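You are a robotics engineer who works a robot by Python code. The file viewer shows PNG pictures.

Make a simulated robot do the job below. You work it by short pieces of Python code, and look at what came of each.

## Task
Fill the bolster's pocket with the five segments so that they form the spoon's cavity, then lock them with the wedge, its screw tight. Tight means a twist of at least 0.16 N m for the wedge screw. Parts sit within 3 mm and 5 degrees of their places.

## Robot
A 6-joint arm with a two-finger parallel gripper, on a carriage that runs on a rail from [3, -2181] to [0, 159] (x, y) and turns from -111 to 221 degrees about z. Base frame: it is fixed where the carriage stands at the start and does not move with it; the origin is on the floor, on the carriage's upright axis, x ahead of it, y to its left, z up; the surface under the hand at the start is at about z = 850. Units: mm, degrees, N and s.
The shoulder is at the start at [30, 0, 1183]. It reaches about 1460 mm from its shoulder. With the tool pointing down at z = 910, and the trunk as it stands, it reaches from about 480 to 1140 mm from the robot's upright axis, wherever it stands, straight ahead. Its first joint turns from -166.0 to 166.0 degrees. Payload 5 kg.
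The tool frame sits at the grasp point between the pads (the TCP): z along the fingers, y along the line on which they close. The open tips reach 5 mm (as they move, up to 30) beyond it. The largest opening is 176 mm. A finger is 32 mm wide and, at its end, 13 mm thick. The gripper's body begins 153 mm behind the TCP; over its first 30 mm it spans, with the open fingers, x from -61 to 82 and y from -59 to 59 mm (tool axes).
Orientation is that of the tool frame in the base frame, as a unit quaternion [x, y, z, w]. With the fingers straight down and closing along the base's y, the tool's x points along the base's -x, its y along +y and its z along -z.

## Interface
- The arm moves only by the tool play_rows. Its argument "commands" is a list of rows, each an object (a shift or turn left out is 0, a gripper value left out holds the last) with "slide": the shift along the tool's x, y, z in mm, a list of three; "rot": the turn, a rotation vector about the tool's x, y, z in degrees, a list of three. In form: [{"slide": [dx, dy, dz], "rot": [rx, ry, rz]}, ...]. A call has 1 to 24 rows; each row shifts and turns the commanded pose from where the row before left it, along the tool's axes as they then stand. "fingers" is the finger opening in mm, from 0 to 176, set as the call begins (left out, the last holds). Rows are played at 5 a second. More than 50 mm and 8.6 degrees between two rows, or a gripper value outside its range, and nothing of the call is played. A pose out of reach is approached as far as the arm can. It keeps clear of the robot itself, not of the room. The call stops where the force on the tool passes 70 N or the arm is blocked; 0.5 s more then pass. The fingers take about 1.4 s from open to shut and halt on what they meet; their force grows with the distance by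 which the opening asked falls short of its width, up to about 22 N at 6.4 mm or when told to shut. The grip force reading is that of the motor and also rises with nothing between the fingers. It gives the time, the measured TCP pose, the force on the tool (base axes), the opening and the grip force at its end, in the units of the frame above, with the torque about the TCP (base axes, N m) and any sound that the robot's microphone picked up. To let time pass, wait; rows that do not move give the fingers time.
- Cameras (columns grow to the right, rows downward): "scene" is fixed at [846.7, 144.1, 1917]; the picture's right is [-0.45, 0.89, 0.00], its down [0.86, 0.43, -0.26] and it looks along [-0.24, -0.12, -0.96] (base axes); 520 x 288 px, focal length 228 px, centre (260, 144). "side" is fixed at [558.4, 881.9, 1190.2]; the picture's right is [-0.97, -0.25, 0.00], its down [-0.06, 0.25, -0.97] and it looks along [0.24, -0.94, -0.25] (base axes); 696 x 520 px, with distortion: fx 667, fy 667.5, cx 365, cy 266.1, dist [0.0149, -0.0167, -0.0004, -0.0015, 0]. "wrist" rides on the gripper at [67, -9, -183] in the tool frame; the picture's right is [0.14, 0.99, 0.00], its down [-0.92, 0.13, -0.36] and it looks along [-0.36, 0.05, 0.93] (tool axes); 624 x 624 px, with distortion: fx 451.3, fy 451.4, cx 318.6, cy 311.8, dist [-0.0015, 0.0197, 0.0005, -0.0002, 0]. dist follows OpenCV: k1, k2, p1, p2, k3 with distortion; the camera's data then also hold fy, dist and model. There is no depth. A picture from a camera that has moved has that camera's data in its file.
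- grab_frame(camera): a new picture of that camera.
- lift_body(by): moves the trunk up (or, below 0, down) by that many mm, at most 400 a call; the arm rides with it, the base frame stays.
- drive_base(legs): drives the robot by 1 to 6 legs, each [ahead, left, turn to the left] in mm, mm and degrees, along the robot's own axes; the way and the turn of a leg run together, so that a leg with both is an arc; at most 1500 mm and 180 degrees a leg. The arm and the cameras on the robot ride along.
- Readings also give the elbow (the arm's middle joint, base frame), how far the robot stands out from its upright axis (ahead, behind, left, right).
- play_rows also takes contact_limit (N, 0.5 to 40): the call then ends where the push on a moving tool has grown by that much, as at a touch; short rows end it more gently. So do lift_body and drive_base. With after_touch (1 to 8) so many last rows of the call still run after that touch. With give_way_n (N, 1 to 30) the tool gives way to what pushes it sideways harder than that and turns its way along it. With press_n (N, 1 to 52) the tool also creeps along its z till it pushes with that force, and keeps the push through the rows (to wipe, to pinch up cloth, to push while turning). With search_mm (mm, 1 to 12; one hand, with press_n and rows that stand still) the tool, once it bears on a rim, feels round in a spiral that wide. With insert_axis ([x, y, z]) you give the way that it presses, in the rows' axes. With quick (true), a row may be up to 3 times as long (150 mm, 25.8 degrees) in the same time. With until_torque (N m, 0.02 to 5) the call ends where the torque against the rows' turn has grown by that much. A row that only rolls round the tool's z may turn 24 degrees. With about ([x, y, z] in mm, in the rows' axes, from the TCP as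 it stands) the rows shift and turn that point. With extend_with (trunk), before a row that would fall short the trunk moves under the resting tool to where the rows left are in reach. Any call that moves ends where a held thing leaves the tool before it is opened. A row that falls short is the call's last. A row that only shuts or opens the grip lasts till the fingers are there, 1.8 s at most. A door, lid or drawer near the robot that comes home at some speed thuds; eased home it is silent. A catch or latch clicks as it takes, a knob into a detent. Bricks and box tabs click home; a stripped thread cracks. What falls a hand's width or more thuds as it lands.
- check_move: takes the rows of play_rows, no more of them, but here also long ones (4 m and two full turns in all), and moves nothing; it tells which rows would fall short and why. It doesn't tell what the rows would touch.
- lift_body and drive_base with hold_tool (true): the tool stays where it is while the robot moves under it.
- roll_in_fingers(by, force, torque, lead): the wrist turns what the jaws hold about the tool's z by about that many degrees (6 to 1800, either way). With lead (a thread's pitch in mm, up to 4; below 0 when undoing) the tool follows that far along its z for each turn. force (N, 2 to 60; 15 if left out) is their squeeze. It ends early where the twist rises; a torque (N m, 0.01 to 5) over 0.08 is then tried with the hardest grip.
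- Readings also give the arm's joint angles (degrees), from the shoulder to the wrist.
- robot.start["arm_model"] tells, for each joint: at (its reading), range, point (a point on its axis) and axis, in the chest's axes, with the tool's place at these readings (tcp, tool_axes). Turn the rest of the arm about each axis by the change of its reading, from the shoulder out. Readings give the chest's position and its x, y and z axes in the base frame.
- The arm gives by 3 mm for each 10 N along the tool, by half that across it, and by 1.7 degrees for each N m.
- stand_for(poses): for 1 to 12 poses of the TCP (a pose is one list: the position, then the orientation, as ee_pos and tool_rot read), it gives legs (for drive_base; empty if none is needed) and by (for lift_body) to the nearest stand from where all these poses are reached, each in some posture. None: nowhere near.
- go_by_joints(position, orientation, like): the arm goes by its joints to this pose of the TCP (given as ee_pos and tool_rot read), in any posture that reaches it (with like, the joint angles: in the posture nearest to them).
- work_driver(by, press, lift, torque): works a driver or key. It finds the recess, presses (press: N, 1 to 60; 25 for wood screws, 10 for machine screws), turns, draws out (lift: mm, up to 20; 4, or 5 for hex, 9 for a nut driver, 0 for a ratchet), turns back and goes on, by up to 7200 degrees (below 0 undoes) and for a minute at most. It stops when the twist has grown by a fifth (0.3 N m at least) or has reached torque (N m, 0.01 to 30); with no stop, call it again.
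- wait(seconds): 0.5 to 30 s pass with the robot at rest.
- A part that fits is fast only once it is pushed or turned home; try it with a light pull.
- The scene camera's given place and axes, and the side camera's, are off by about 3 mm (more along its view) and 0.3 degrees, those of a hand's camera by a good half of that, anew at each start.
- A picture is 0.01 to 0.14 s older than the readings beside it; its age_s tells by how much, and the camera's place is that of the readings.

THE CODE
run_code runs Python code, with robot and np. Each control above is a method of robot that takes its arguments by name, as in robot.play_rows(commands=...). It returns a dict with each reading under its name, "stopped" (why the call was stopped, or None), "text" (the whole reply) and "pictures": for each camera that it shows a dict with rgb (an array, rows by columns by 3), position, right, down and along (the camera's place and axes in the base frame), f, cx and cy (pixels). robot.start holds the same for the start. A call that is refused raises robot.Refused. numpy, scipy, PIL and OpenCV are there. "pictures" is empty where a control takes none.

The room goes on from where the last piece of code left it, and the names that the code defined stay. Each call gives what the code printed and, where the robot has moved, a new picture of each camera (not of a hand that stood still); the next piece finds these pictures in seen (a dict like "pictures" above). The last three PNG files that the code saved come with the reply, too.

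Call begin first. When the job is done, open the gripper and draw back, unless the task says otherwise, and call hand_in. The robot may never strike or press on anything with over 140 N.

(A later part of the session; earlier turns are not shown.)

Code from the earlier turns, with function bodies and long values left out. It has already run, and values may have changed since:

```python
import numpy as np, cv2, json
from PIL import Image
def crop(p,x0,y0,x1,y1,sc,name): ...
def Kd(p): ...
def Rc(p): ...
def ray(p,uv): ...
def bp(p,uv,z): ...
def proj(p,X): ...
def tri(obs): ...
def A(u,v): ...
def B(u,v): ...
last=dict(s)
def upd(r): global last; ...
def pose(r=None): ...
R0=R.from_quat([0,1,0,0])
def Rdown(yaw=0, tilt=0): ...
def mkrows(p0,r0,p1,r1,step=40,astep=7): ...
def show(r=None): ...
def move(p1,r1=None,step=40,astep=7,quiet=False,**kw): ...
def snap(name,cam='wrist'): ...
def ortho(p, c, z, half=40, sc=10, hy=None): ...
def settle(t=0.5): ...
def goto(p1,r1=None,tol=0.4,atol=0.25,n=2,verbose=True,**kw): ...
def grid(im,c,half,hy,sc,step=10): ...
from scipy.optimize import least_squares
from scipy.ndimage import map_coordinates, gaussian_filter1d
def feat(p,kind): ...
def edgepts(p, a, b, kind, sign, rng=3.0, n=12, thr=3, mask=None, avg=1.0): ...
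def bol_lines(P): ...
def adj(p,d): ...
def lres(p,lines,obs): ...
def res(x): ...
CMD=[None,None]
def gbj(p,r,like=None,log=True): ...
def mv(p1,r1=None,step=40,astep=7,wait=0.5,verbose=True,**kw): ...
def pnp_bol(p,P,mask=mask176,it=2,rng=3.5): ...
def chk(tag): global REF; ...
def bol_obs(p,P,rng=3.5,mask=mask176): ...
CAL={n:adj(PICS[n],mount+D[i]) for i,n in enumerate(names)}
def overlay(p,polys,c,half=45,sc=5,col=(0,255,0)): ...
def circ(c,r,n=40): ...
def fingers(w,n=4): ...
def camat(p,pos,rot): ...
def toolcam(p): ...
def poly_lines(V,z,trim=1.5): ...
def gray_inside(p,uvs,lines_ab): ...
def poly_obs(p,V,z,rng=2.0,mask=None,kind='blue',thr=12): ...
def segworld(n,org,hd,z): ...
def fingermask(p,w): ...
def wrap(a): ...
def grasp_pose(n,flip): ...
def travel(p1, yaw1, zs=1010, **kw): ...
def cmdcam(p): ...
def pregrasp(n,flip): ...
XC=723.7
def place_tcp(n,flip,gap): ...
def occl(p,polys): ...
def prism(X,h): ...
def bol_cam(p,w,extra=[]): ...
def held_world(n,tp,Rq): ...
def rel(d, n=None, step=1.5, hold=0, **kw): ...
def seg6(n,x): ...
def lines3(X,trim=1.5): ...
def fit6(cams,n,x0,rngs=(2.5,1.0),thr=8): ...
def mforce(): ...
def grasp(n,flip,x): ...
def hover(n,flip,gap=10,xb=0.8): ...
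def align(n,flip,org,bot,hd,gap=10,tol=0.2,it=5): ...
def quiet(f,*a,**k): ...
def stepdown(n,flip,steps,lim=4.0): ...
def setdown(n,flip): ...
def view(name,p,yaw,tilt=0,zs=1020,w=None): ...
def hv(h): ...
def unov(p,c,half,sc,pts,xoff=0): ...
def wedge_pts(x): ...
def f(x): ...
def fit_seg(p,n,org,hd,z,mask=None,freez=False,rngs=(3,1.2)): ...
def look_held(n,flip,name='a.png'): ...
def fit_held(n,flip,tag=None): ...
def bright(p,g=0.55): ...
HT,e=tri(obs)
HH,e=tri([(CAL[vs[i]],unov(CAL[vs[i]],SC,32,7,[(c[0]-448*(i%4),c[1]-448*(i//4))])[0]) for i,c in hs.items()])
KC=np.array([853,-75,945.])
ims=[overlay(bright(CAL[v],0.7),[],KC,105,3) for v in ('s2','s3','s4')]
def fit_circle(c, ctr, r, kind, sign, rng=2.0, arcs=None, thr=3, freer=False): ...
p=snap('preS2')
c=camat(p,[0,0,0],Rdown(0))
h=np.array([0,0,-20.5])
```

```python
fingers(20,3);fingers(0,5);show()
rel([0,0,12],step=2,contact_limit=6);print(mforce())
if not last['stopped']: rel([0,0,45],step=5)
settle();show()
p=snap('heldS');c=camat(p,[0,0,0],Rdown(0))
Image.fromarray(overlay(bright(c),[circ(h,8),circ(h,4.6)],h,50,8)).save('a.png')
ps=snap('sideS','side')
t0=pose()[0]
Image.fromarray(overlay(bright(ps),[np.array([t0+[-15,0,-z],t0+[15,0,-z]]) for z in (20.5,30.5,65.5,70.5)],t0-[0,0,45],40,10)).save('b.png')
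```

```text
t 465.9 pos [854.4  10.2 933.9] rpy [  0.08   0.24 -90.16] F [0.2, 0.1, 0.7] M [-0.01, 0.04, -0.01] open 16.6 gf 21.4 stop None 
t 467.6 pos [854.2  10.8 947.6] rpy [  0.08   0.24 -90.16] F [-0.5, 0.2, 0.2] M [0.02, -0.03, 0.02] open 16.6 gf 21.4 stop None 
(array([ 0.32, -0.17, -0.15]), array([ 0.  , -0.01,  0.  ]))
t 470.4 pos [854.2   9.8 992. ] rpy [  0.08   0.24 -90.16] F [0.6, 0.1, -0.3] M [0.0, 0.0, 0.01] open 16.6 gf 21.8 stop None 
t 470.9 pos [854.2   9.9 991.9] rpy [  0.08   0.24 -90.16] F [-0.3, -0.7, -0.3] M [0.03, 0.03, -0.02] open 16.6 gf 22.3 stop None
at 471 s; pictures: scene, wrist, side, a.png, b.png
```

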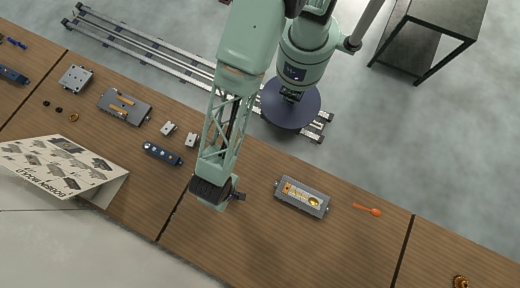

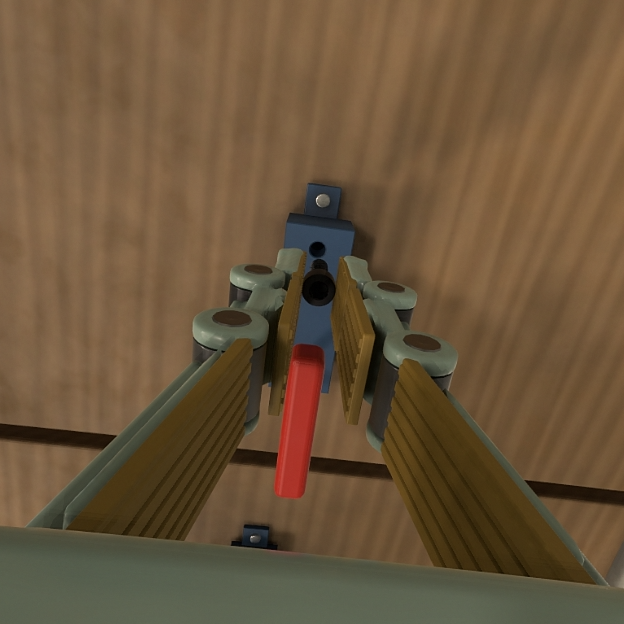

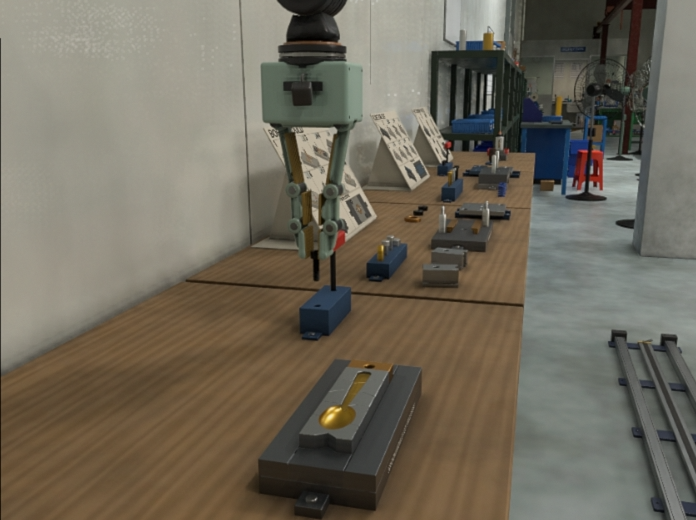

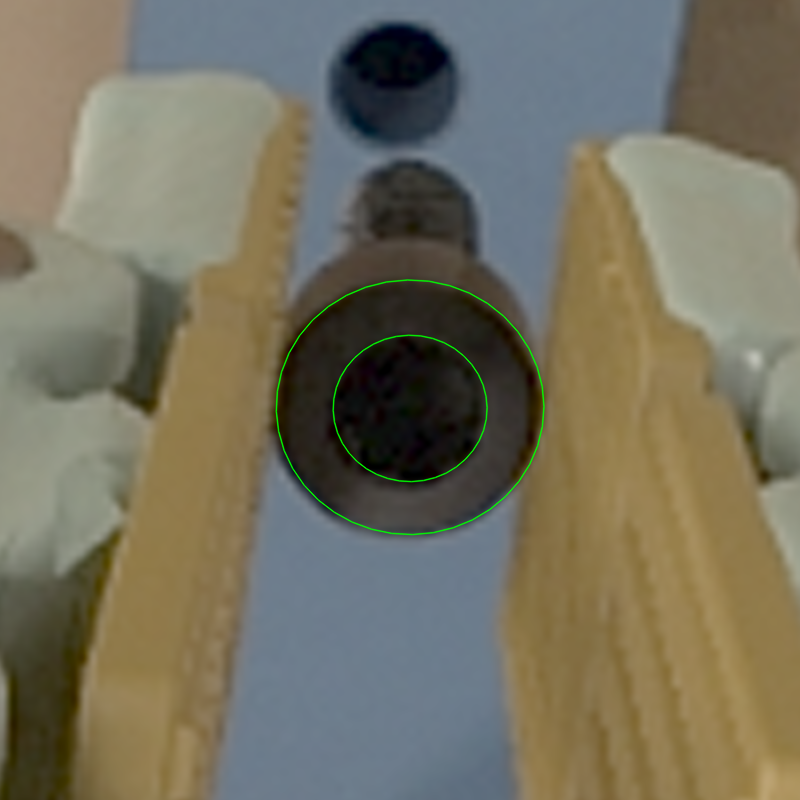

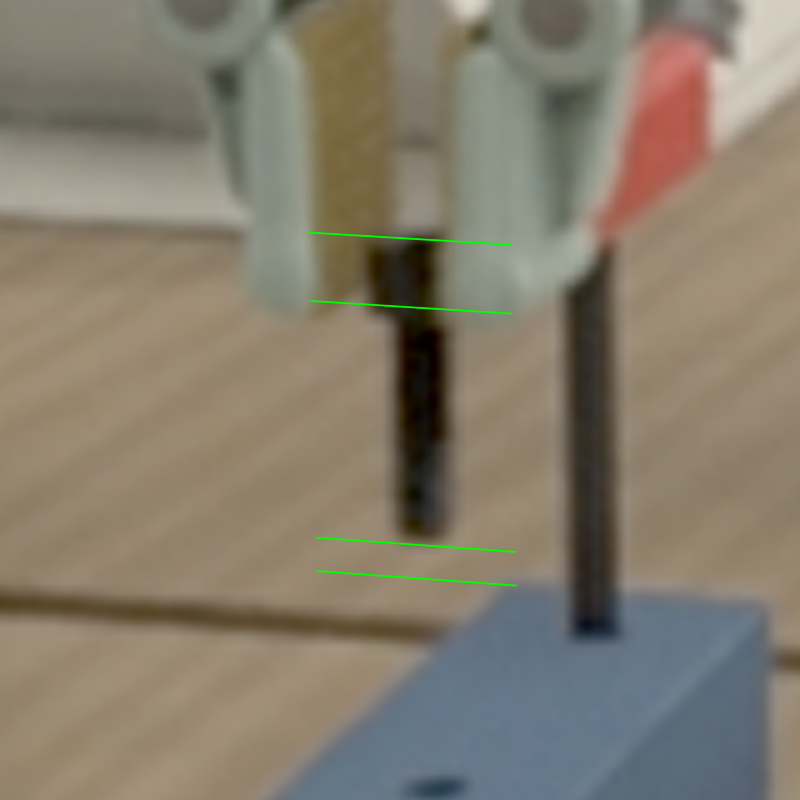

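```python
HOLE=np.array([723.9,218.9])
def look_screw(name='a.png',zt=-62.7):
    p=snap('tmp');q,tp,Rq=bol_cam(p,17,[prism(segworld('W',[XC,229],90,896),12)])
    M=Rq*R0.inv();tip=tp+M.apply([SO[0],SO[1],zt]);hd=tp+M.apply([SO[0],SO[1],-20.5])
    print('tip',tip,'err',tip[:2]-HOLE)
    Image.fromarray(overlay(bright(q,0.7),[circ(np.r_[HOLE,895.7],7),circ(tip,4.5),circ(hd,8)],np.r_[HOLE,905],50,8)).save(name)
    return tip
SO=[0.2,-0.15]
travel([724.4,218.9,963],0,zs=1000)
tip=look_screw()
ps=snap('sideS','side')
Image.fromarray(overlay(bright(ps),[],np.r_[HOLE,915],40,10)).save('b.png')
```

```text
t 476.4 pos [725.5 218.3 963.3] rpy [ 0.11 -0.11 -0.11] F [0.3, 0.8, 0.2] M [0.02, -0.02, -0.02] open 16.6 gf 21.6 stop None 
bol fit [0, 15, 15, 14, 0, 0, 0, 0, 0] 0.5 tcp [724.64 218.44 962.79] rpy [ 0.05 -0.01 -0.16]
tip [724.85 218.34 900.09] err [ 0.95 -0.56]
at 476 s; pictures: scene, wrist, side, a.png, b.png
```

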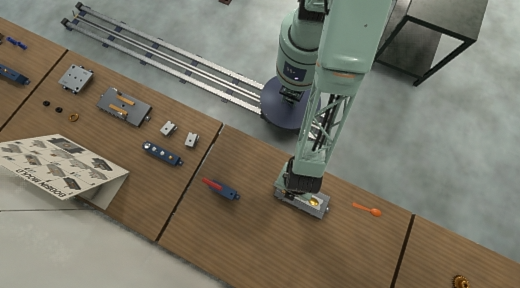

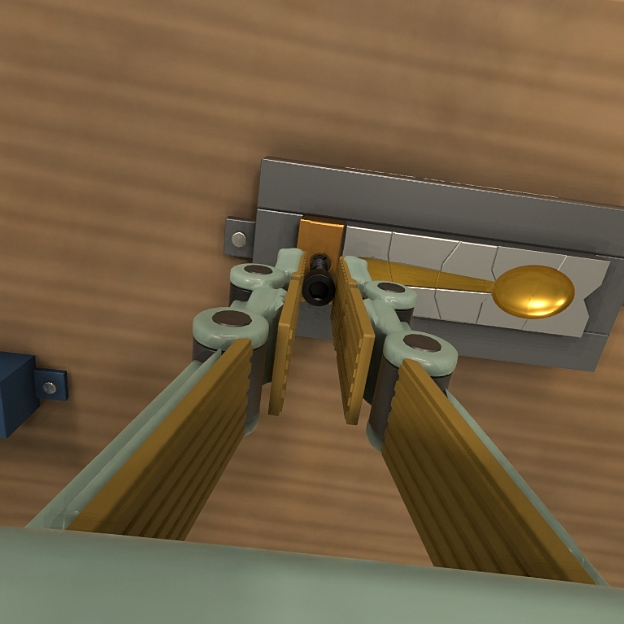

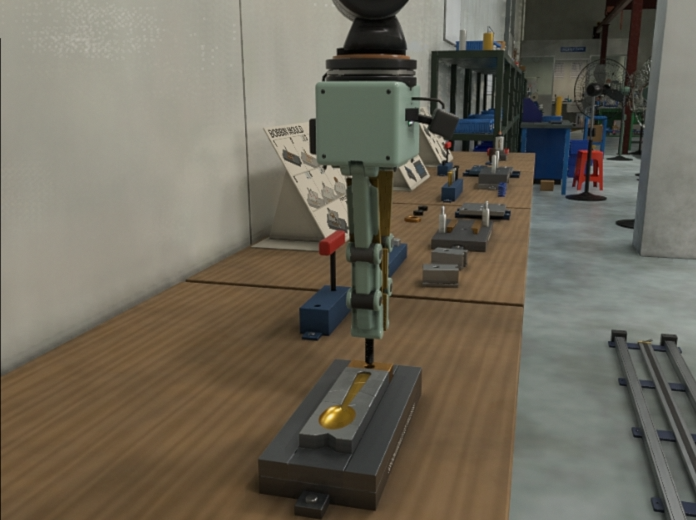

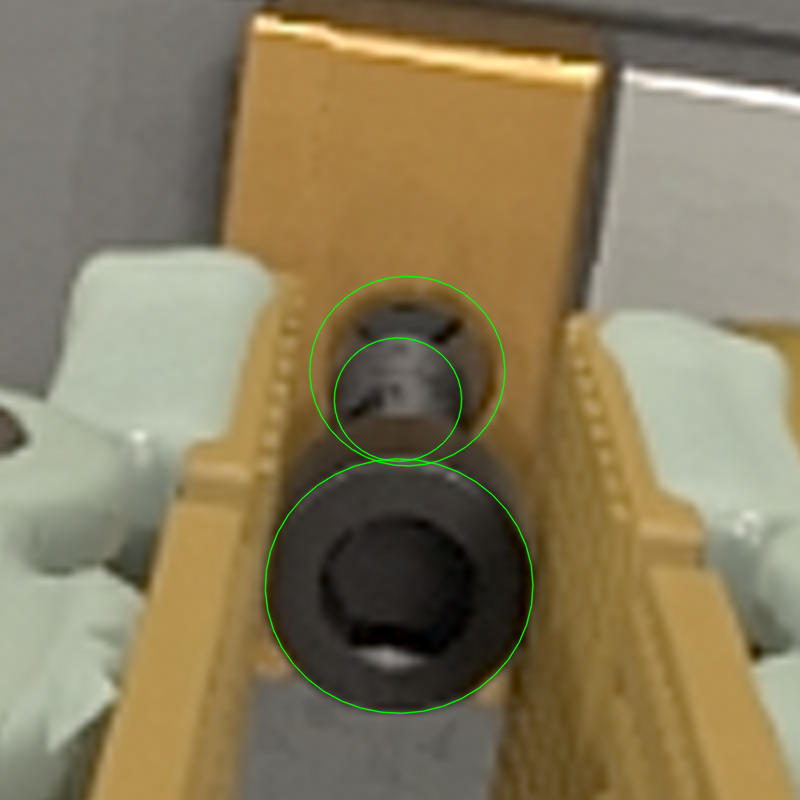

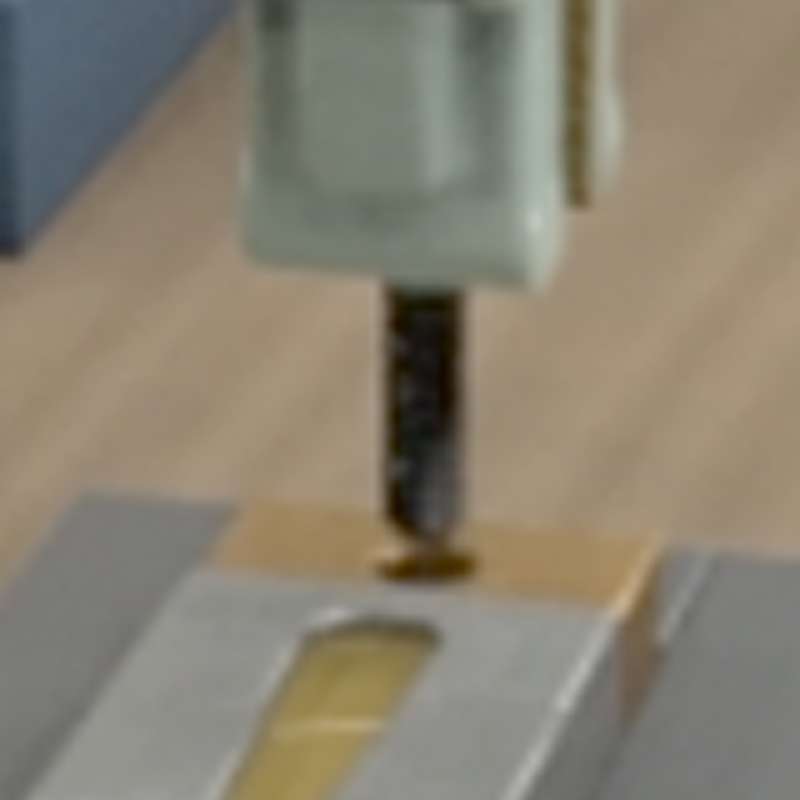

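```python
gbj(CMD[0]+[-0.7,0.6,0],Rdown(0));settle();tip=look_screw()
rel([0,0,-12],step=1,contact_limit=4);print(mforce());tip=look_screw()
if 'stopped' not in last['text'] and tip[2]<890:
    rel([0,0,-26],step=1.2,contact_limit=4);print(last['text']);print(mforce());tip=look_screw()
ps=snap('sideS','side')
Image.fromarray(overlay(bright(ps),[],np.r_[HOLE,915],40,10)).save('b.png')
```

```text
bol fit [0, 16, 15, 13, 0, 0, 0, 0, 0] 0.61 tcp [723.91 219.36 962.84] rpy [ 0.04 -0.03 -0.22]
tip [724.14 219.25 900.14] err [0.24 0.35]
t 480.3 pos [723.3 219.1 950.8] rpy [ 0.11 -0.11 -0.11] F [-0.7, 0.0, -0.6] M [0.0, 0.04, 0.0] open 16.6 gf 21.4 stop None 
(array([-0.2 , -0.13, -0.19]), array([-0.02, -0.01,  0.  ]))
bol fit [0, 8, 15, 13, 0, 0, 0, 0, 0] 0.46 tcp [723.6  218.96 951.03] rpy [ 0.05 -0.08 -0.14]
tip [723.89 218.87 888.33] err [-0.01 -0.03]
t 485.0 pos [724.1 218.8 932.6] rpy [ 0.11 -0.23 -0.11] F [0.0, 1.2, -0.2] M [0.0, 0.01, 0.01] open 16.6 gf 21.4 stop stopped in row 18: the force on the tool changed by as much as was asked; the commanded pose now lies on the row's line, as far along as the tool got 
time_s: 485.0
ee_pos: [724.1, 218.8, 932.6]
tool_rot: [0.001, 1.0, 0.001, 0.002]
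ft_force: [0.0, 1.2, -0.2]
moment: [0.0, 0.01, 0.01]
opening: 16.6
finger_force: 21.4
joint angles: [-17.5, 40.1, 0.0, 110.0, 0.0, 29.8, 17.8]
elbow: [461.9, 135.5, 1648.9]
joints allow a turn about the tool's z of: [150.0, -190.0]
trunk travel left (down, up): [-150.0, 200.0]
robot x, y, heading: [-1.7, 3.6, -0.1]
stands out: [790.0, 247.0, 389.0, 2412.0]
chest position: [-0.7, -0.9, 1183.7]
chest axes: [[1.0, 0.0, 0.0], [0.0, 1.0, -0.0001], [0.0, 0.0001, 1.0]]
stopped in row 18: the force on the tool changed by as much as was asked; the commanded pose now lies on the row's line, as far along as the tool got
(array([ 1.66,  1.79, -0.05]), array([ 0.  , -0.05,  0.  ]))
bol fit [0, 0, 15, 13, 0, 0, 0, 0, 0] 0.43 tcp [723.51 218.98 932.66] rpy [ 0.1  -0.08 -0.11]
tip [723.79 218.94 869.96] err [-0.11  0.04]
at 486 s; pictures: scene, wrist, side, a.png, b.png
```

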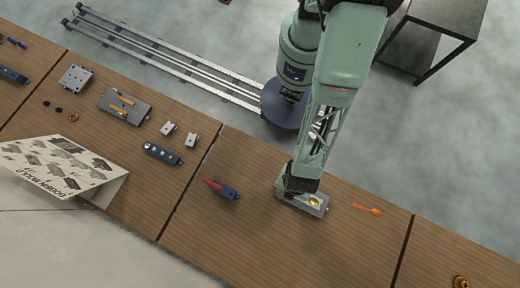

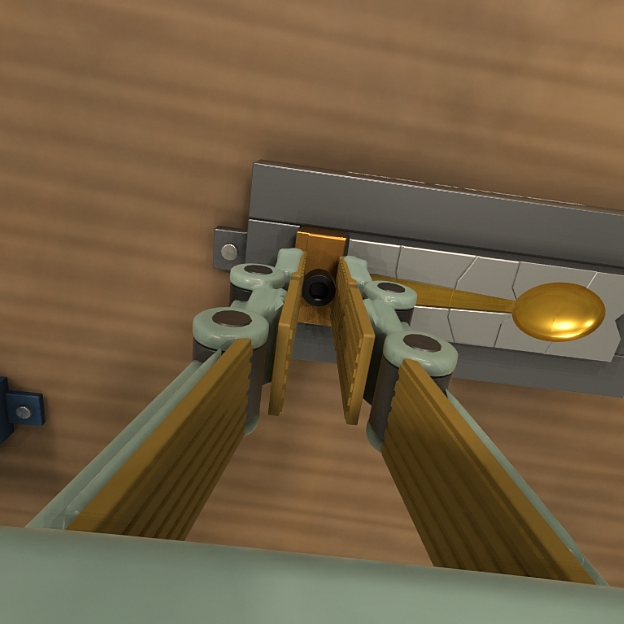

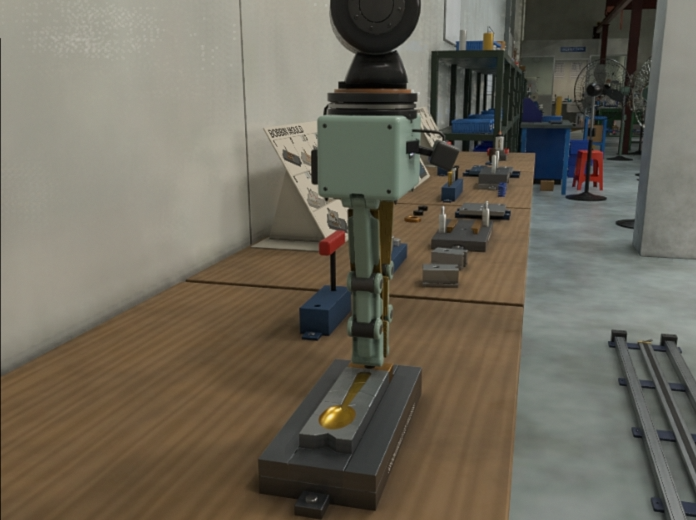

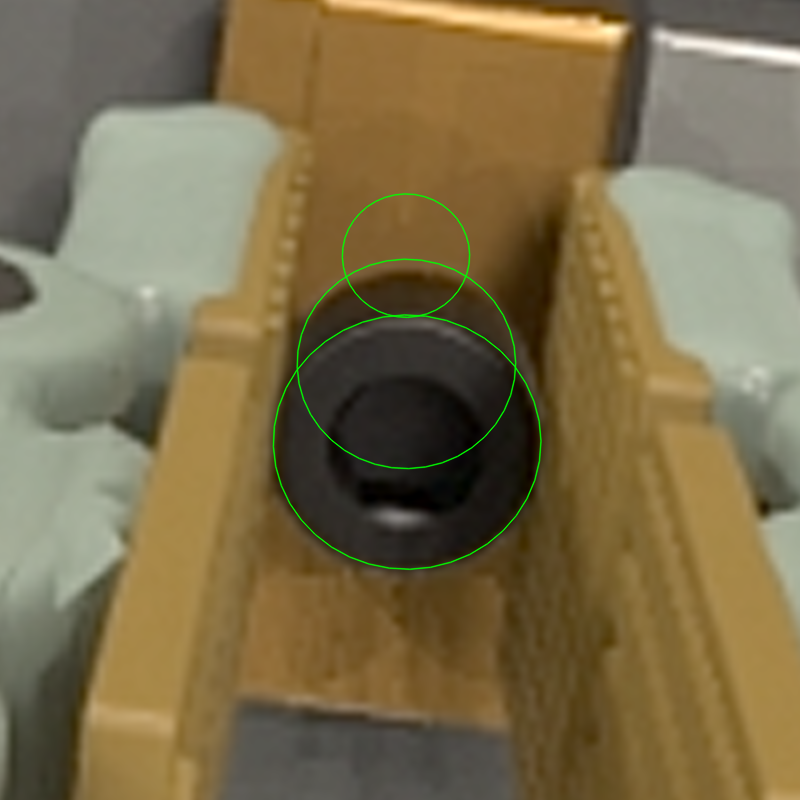

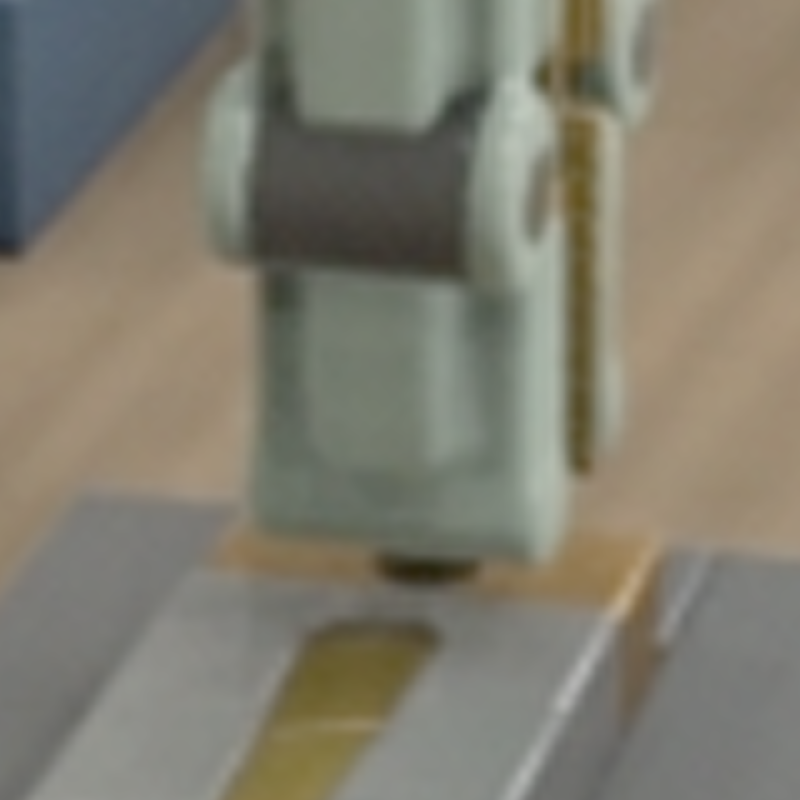

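```python
rel([0,0,-1.5],step=0.75,hold=2);print(mforce());tip=look_screw()
r=upd(robot.roll_in_fingers(by=360,force=15,lead=1.5));print(r['text'])
CMD[0],CMD[1]=pose()
settle();show()
tip=look_screw()
ps=snap('sideS','side')
Image.fromarray(overlay(bright(ps),[],np.r_[HOLE,915],40,10)).save('b.png')
```

```text
t 486.4 pos [724.  218.7 932.6] rpy [ 0.23 -0.34 -0.12] F [2.7, 2.8, 2.0] M [-0.02, -0.08, -0.03] open 16.6 gf 22.2 stop None 
(array([2.41, 2.11, 2.47]), array([-0.03, -0.06, -0.02]))
bol fit [0, 0, 15, 13, 0, 0, 0, 0, 0] 0.54 tcp [723.83 218.86 931.93] rpy [ 0.1  -0.11 -0.15]
tip [724.15 218.82 869.23] err [ 0.25 -0.08]
time_s: 511.1
ee_pos: [724.5, 219.0, 932.4]
tool_rot: [-0.002, 1.0, 0.001, -0.007]
ft_force: [-0.1, -0.4, 0.1]
mean force: [0.25, -0.11, 0.36]
moment: [0.01, -0.01, 0.02]
opening: 25.5
finger_force: 0.1
joint angles: [-17.3, 40.5, 0.0, 109.2, 0.9, 31.0, 16.3]
elbow: [462.3, 135.4, 1648.4]
trunk travel left (down, up): [-150.0, 200.0]
robot x, y, heading: [-1.7, 3.6, -0.1]
stands out: [796.0, 247.0, 389.0, 2412.0]
chest position: [-0.7, -1.0, 1183.7]
chest axes: [[1.0, 0.0, 0.0], [0.0, 1.0, 0.0], [0.0, 0.0, 1.0]]
fingers rolled: 360.0
strokes: 4
t 511.6 pos [724.5 219.  932.4] rpy [0.12 0.8  0.23] F [-0.4, -0.3, 0.7] M [0.0, 0.01, 0.03] open 25.5 gf 0.0 stop None 
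bol fit [0, 0, 14, 13, 0, 0, 0, 0, 0] 0.39 tcp [724.15 218.9  931.34] rpy [0.19 0.86 0.24]
tip [723.41 218.95 868.65] err [-0.49  0.05]
at 512 s; pictures: scene, wrist, side, a.png, b.png
```

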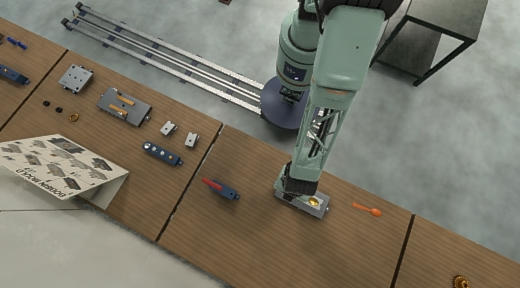

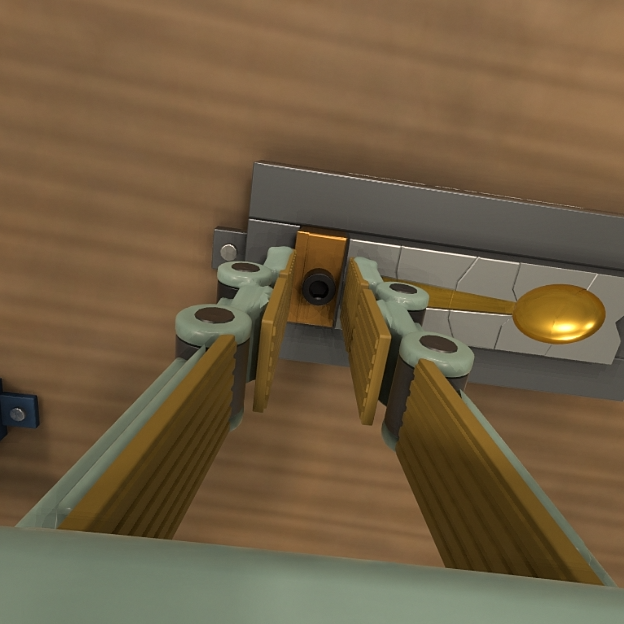

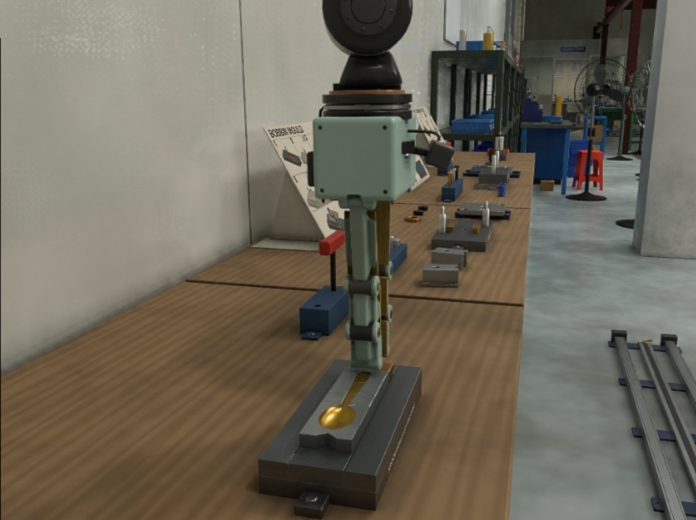

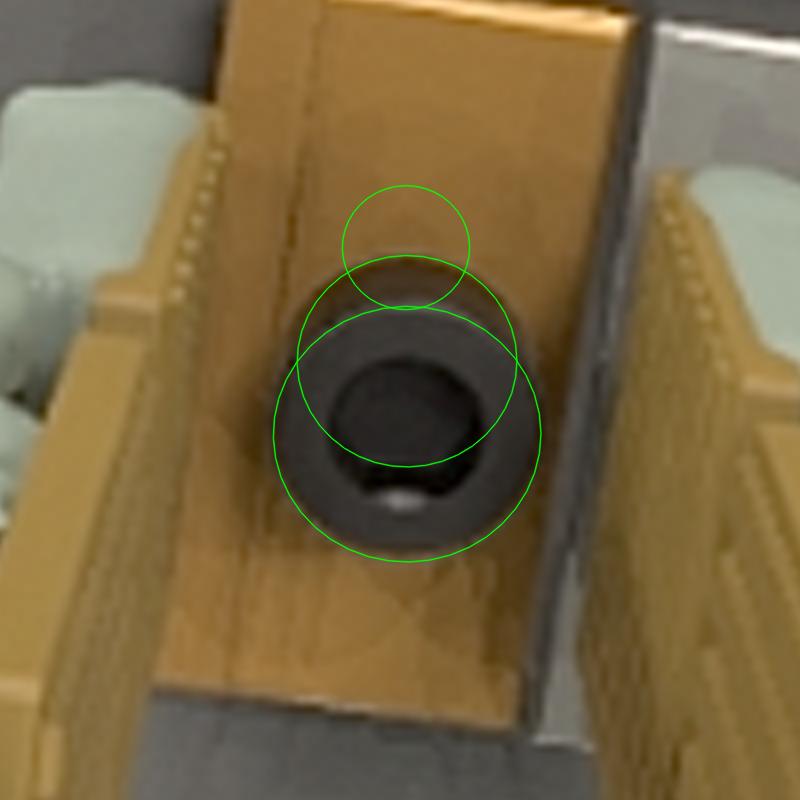

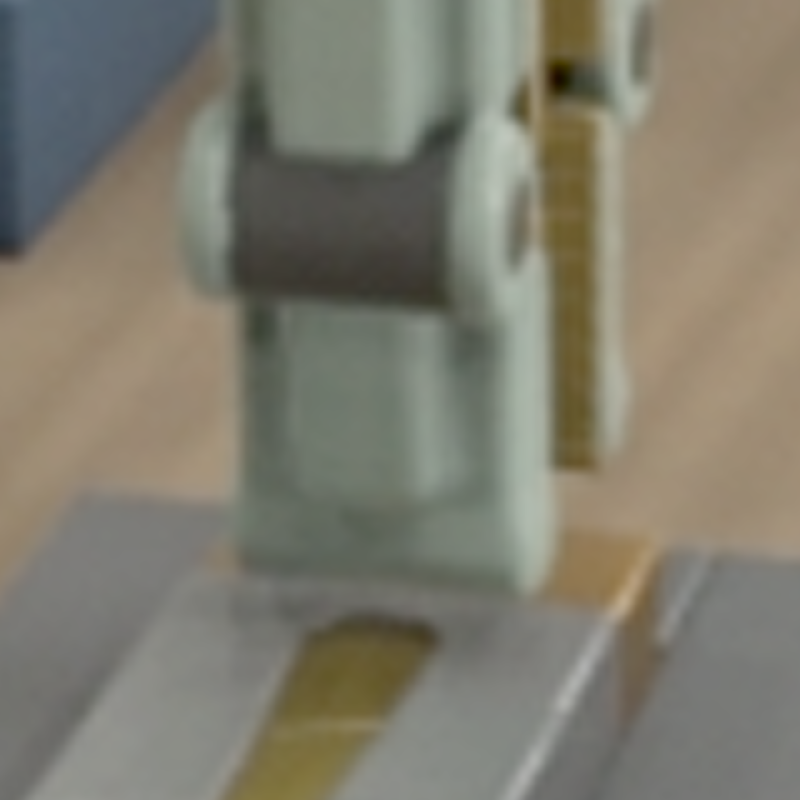

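```python
def head_views(tag,zh=910.5):
    out=[]
    for k,(p_,yaw) in enumerate([([660,219,960],0),([790.7,228.6,950],0)]):
        travel(p_,yaw,zs=965,fingers=100)
        p=snap(tag+str(k));q,_,_=bol_cam(p,100,[prism(segworld('W',[XC,229],90,896),12)]);CAL[tag+str(k)]=q
        out.append(q)
    ps=snap(tag+'side','side')
    ims=[overlay(bright(q,0.7),[circ(np.r_[HOLE,zh],8)],np.r_[HOLE,903],32,9) for q in out]+[overlay(bright(ps),[],np.r_[HOLE,903],24,12)]
    Image.fromarray(np.hstack(ims)).save('a.png')
    return out
rel([0,0,30],step=10)
qs=head_views('h1')
```

```text
t 512.7 pos [725.2 220.8 962.8] rpy [0.23 0.69 0.12] F [-0.1, 0.6, -0.9] M [-0.09, 0.01, 0.03] open 25.5 gf 0.1 stop None 
t 515.6 pos [660.  219.4 959.5] rpy [0.   0.23 0.23] F [-0.5, 0.2, 0.9] M [-0.01, 0.02, 0.03] open 100.1 gf 0.1 stop None 
bol fit [0, 6, 27, 32, 0, 0, 0, 0, 0] 0.51 tcp [659.92 219.   959.76] rpy [-0.03  0.09  0.24]
t 518.9 pos [791.1 228.4 950.4] rpy [0.   0.11 0.23] F [0.0, -0.9, -1.0] M [-0.01, 0.0, 0.0] open 100.1 gf 0.1 stop None 
bol fit [32, 0, 39, 32, 0, 0, 0, 0, 0] 0.49 tcp [790.09 228.05 950.34] rpy [0.03 0.11 0.29]
at 519 s; pictures: scene, wrist, side, a.png
```

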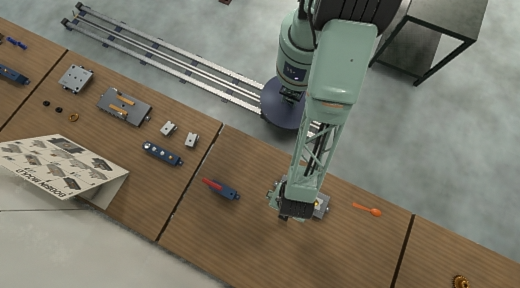

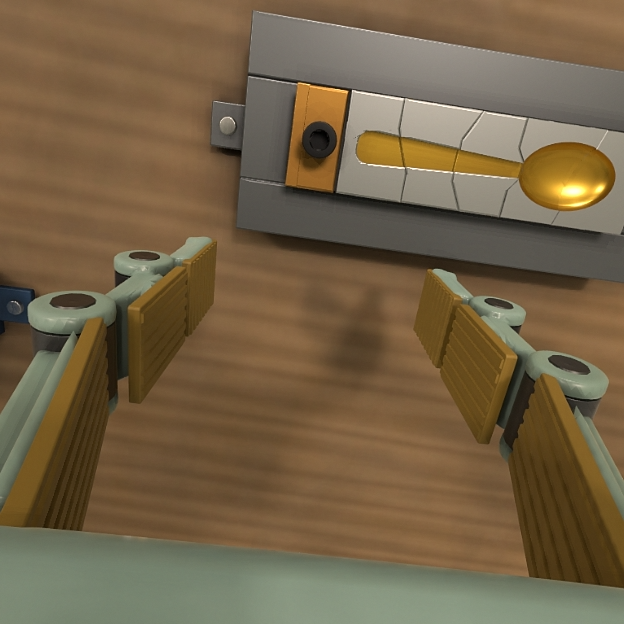

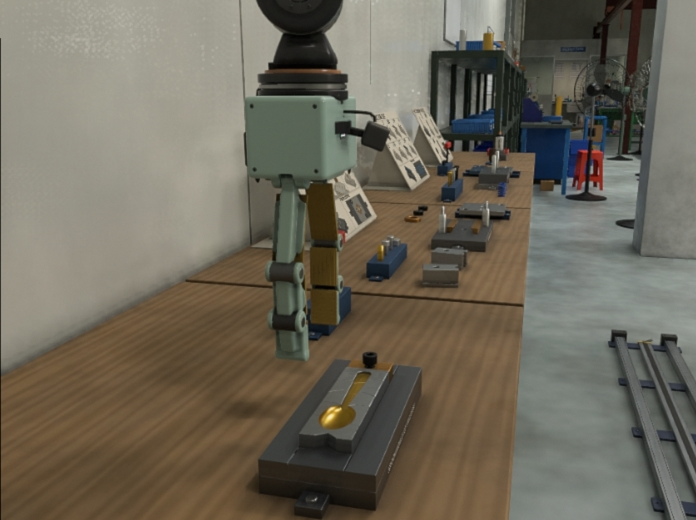

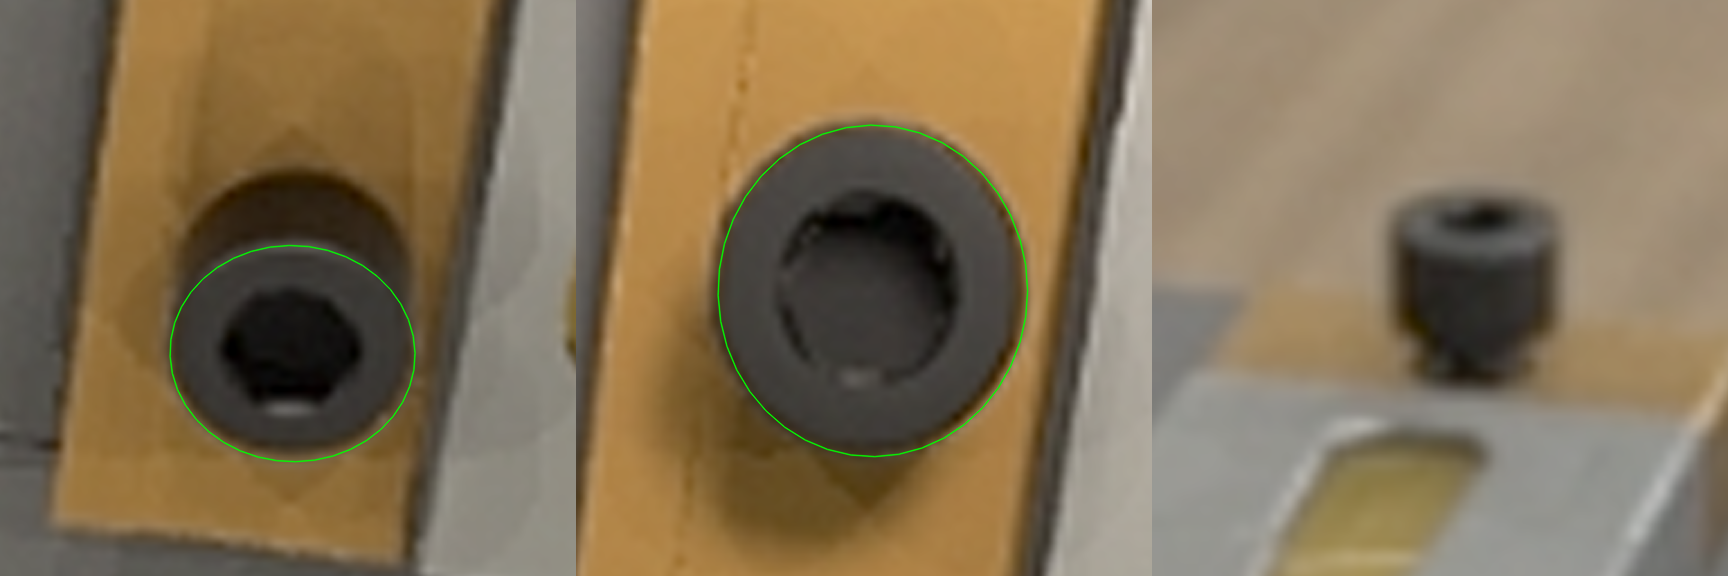

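```python
HOLE=np.array([723.7,218.7]);SO=[0,-0.15]
travel([724.1,219.2,950],0,zs=955,fingers=26)
gbj([724.1,219.2,932.4],Rdown(0));settle();show();tip=look_screw(zt=-25)
r=upd(robot.roll_in_fingers(by=900,force=15,lead=1.5));print(r['text'])
CMD[0],CMD[1]=pose()
settle();show()
tip=look_screw(zt=-25)
```

```text
t 521.6 pos [723.1 219.  951. ] rpy [ 0.11 -0.    0.23] F [0.6, -0.2, -0.9] M [0.02, 0.03, 0.0] open 26.0 gf 0.1 stop None 
t 523.0 pos [723.6 219.1 933.6] rpy [ 0.11 -0.    0.23] F [-0.5, 0.4, -0.2] M [0.0, -0.02, -0.01] open 26.0 gf 0.1 stop None 
bol fit [0, 0, 14, 13, 0, 0, 0, 0, 0] 0.53 tcp [723.94 219.21 931.85] rpy [0.07 0.01 0.17]
tip [723.94 219.09 906.85] err [0.24 0.39]
time_s: 575.9
ee_pos: [725.2, 218.4, 929.4]
tool_rot: [0.008, 1.0, 0.001, -0.001]
ft_force: [0.0, 0.0, -1.0]
mean force: [0.09, -0.33, 0.15]
moment: [0.01, 0.03, -0.03]
opening: 25.6
finger_force: 0.0
joint angles: [-17.4, 40.5, 0.0, 109.7, 0.2, 29.9, 18.2]
elbow: [466.3, 137.0, 1651.3]
trunk travel left (down, up): [-150.0, 200.0]
robot x, y, heading: [-1.7, 3.6, -0.1]
stands out: [793.0, 247.0, 389.0, 2412.0]
chest position: [-0.7, -1.0, 1183.7]
chest axes: [[1.0, 0.0, 0.0], [0.0, 1.0, 0.0], [0.0, 0.0, 1.0]]
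fingers rolled: 900.0
strokes: 7
t 576.5 pos [725.2 218.4 929.3] rpy [ 0.11  0.12 -0.8 ] F [-0.1, -0.2, 0.5] M [0.0, 0.02, 0.0] open 25.6 gf 0.1 stop None 
bol fit [0, 0, 14, 13, 0, 0, 0, 0, 0] 0.48 tcp [724.66 218.81 928.97] rpy [ 0.13  0.15 -0.93]
tip [724.59 218.72 903.97] err [0.89 0.02]
at 576 s; pictures: scene, wrist, side, a.png
```

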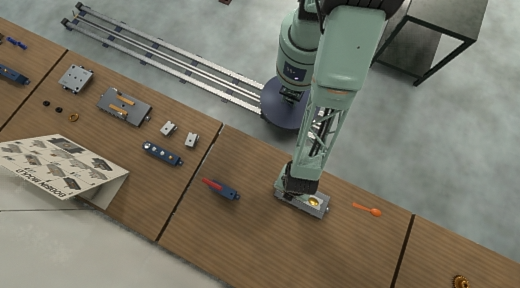

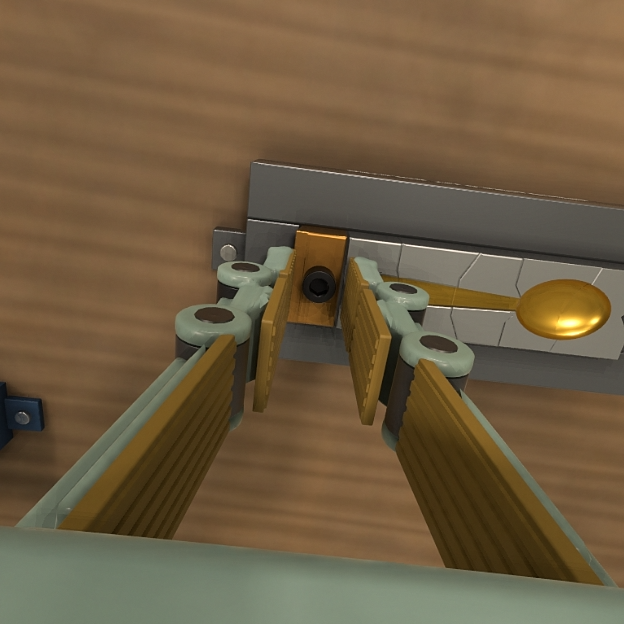

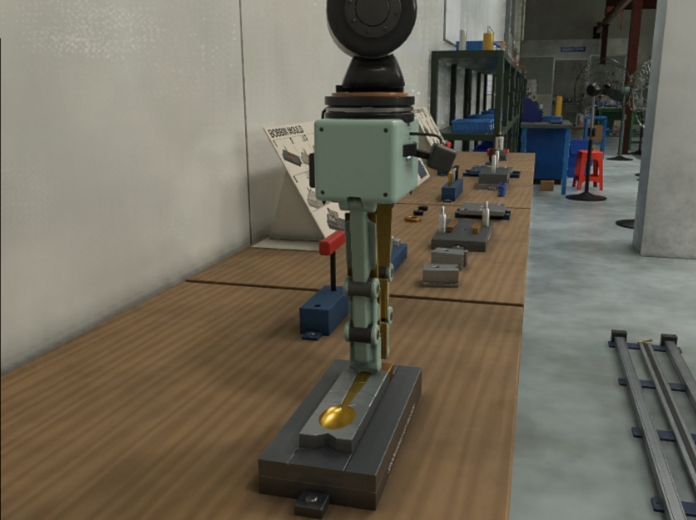

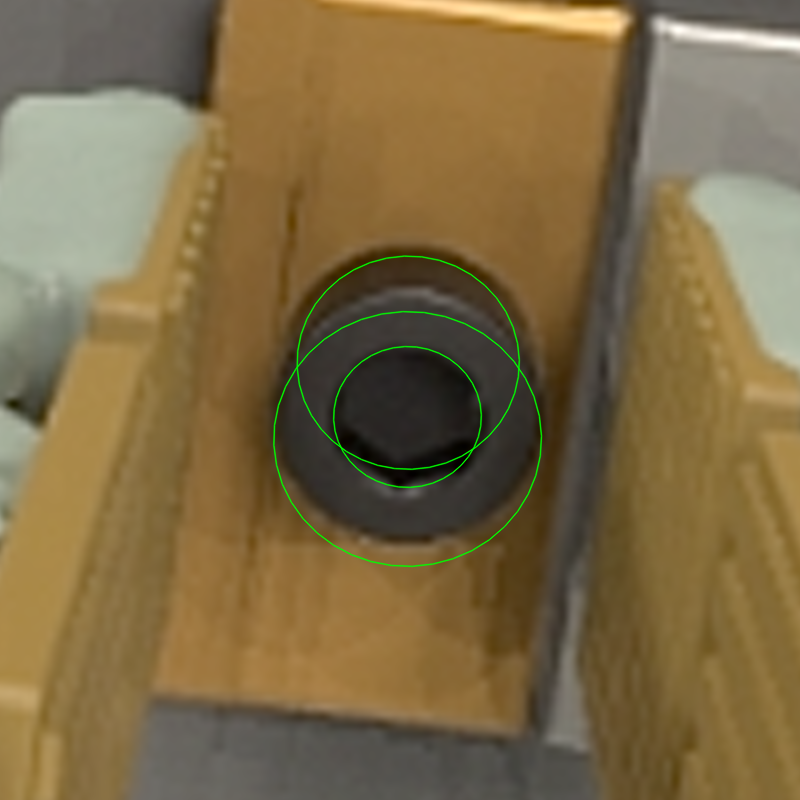

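```python
rel([0,0,30],step=10)
qs=head_views('h2',906.5)
```

```text
t 577.6 pos [724.2 218.8 959.6] rpy [ 0.11  0.12 -0.8 ] F [0.3, -0.5, 0.2] M [0.01, -0.06, 0.0] open 25.6 gf 0.0 stop None 
t 580.8 pos [659.8 219.4 961.4] rpy [0.   0.   0.11] F [-0.2, 0.4, -0.7] M [0.02, 0.0, 0.01] open 99.4 gf 0.0 stop None 
bol fit [0, 6, 27, 32, 0, 0, 0, 0, 0] 0.55 tcp [660.08 219.03 959.89] rpy [-0.01  0.01  0.15]
t 584.2 pos [791.2 227.7 950.6] rpy [0.   0.   0.11] F [-0.5, -0.4, 0.1] M [0.03, -0.02, 0.0] open 99.4 gf 0.0 stop None 
bol fit [32, 0, 39, 32, 0, 0, 0, 0, 0] 0.48 tcp [789.8  228.21 950.17] rpy [0.07 0.07 0.19]
at 584 s; pictures: scene, wrist, side, a.png
```

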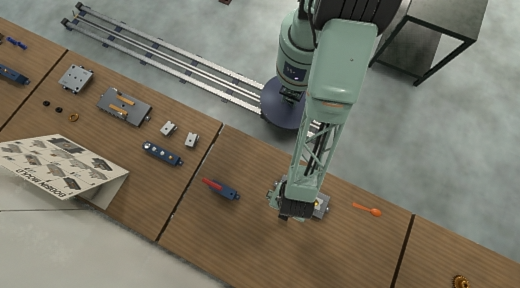

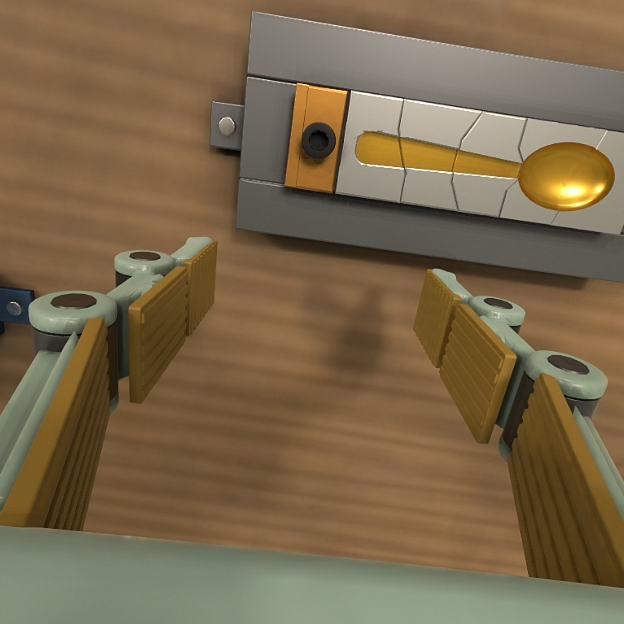

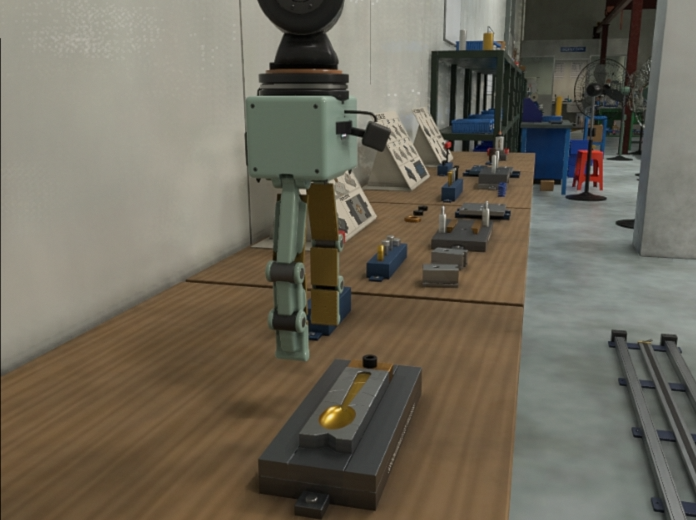

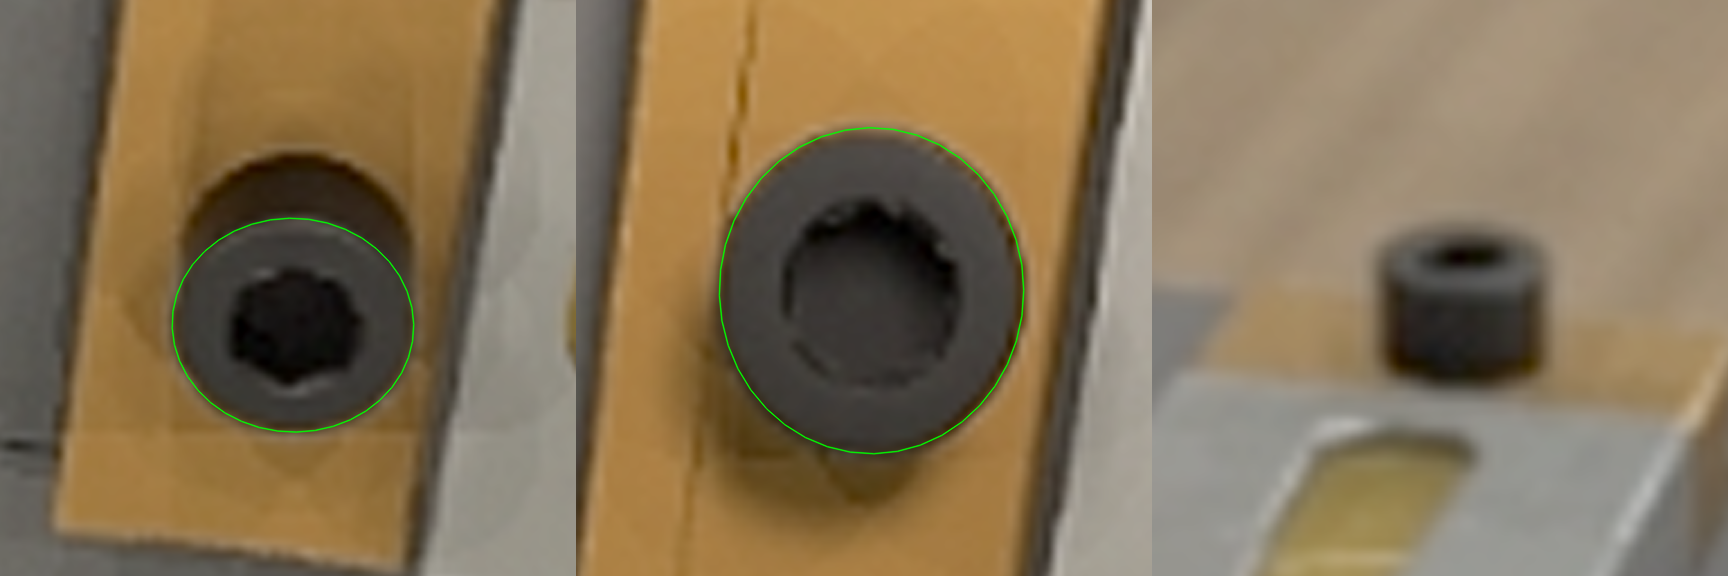

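```python
travel([724.0,218.9,950],0,zs=955,fingers=26)
gbj([724.0,218.9,929.3],Rdown(0));settle();show();tip=look_screw(zt=-25)
r=upd(robot.roll_in_fingers(by=540,force=15,lead=1.5));print(r['text'])
CMD[0],CMD[1]=pose()
settle();show()
tip=look_screw(zt=-25)
```

```text
t 587.3 pos [724.  217.3 949.6] rpy [-0.11  0.11  0.23] F [-0.1, -0.8, 0.5] M [0.02, 0.01, -0.01] open 25.8 gf 0.1 stop None 
t 588.7 pos [723.3 218.9 930.6] rpy [-0.11  0.11  0.23] F [0.5, 0.1, -0.9] M [0.0, -0.02, 0.01] open 25.8 gf 0.1 stop None 
bol fit [0, 0, 15, 13, 0, 0, 0, 0, 0] 0.42 tcp [723.8  218.14 929.44] rpy [-0.1   0.06  0.15]
tip [723.78 217.95 904.44] err [ 0.08 -0.75]
time_s: 617.7
ee_pos: [724.8, 219.8, 929.1]
tool_rot: [-0.309, 0.951, -0.001, 0.0]
ft_force: [0.1, 0.6, -0.2]
mean force: [0.18, 0.01, 0.02]
moment: [0.02, 0.0, -0.02]
opening: 22.4
finger_force: 0.0
joint angles: [-17.5, 40.5, 0.0, 109.7, -0.2, 30.0, -18.3]
elbow: [466.6, 140.8, 1647.0]
trunk travel left (down, up): [-150.0, 200.0]
robot x, y, heading: [-1.7, 3.6, -0.1]
stands out: [793.0, 247.0, 389.0, 2412.0]
chest position: [-0.7, -1.0, 1183.7]
chest axes: [[1.0, 0.0, 0.0], [0.0, 1.0, 0.0], [0.0, 0.0, 1.0]]
fingers rolled: 243.0
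strokes: 5
stopped: it turns too hard, or the strokes slip, at about 0.28 N m
t 618.2 pos [724.8 219.8 929.1] rpy [-0.11  0.04 36.  ] F [-0.1, -0.5, 0.0] M [0.01, -0.03, 0.0] open 22.4 gf 0.1 stop None 
bol fit [40, 11, 4, 0, 0, 0, 0, 0, 0] 0.61 tcp [723.91 219.08 929.15] rpy [-0.1   0.1  36.15]
tip [723.98 218.9  904.15] err [0.28 0.2 ]
at 618 s; pictures: scene, wrist, side, a.png
```

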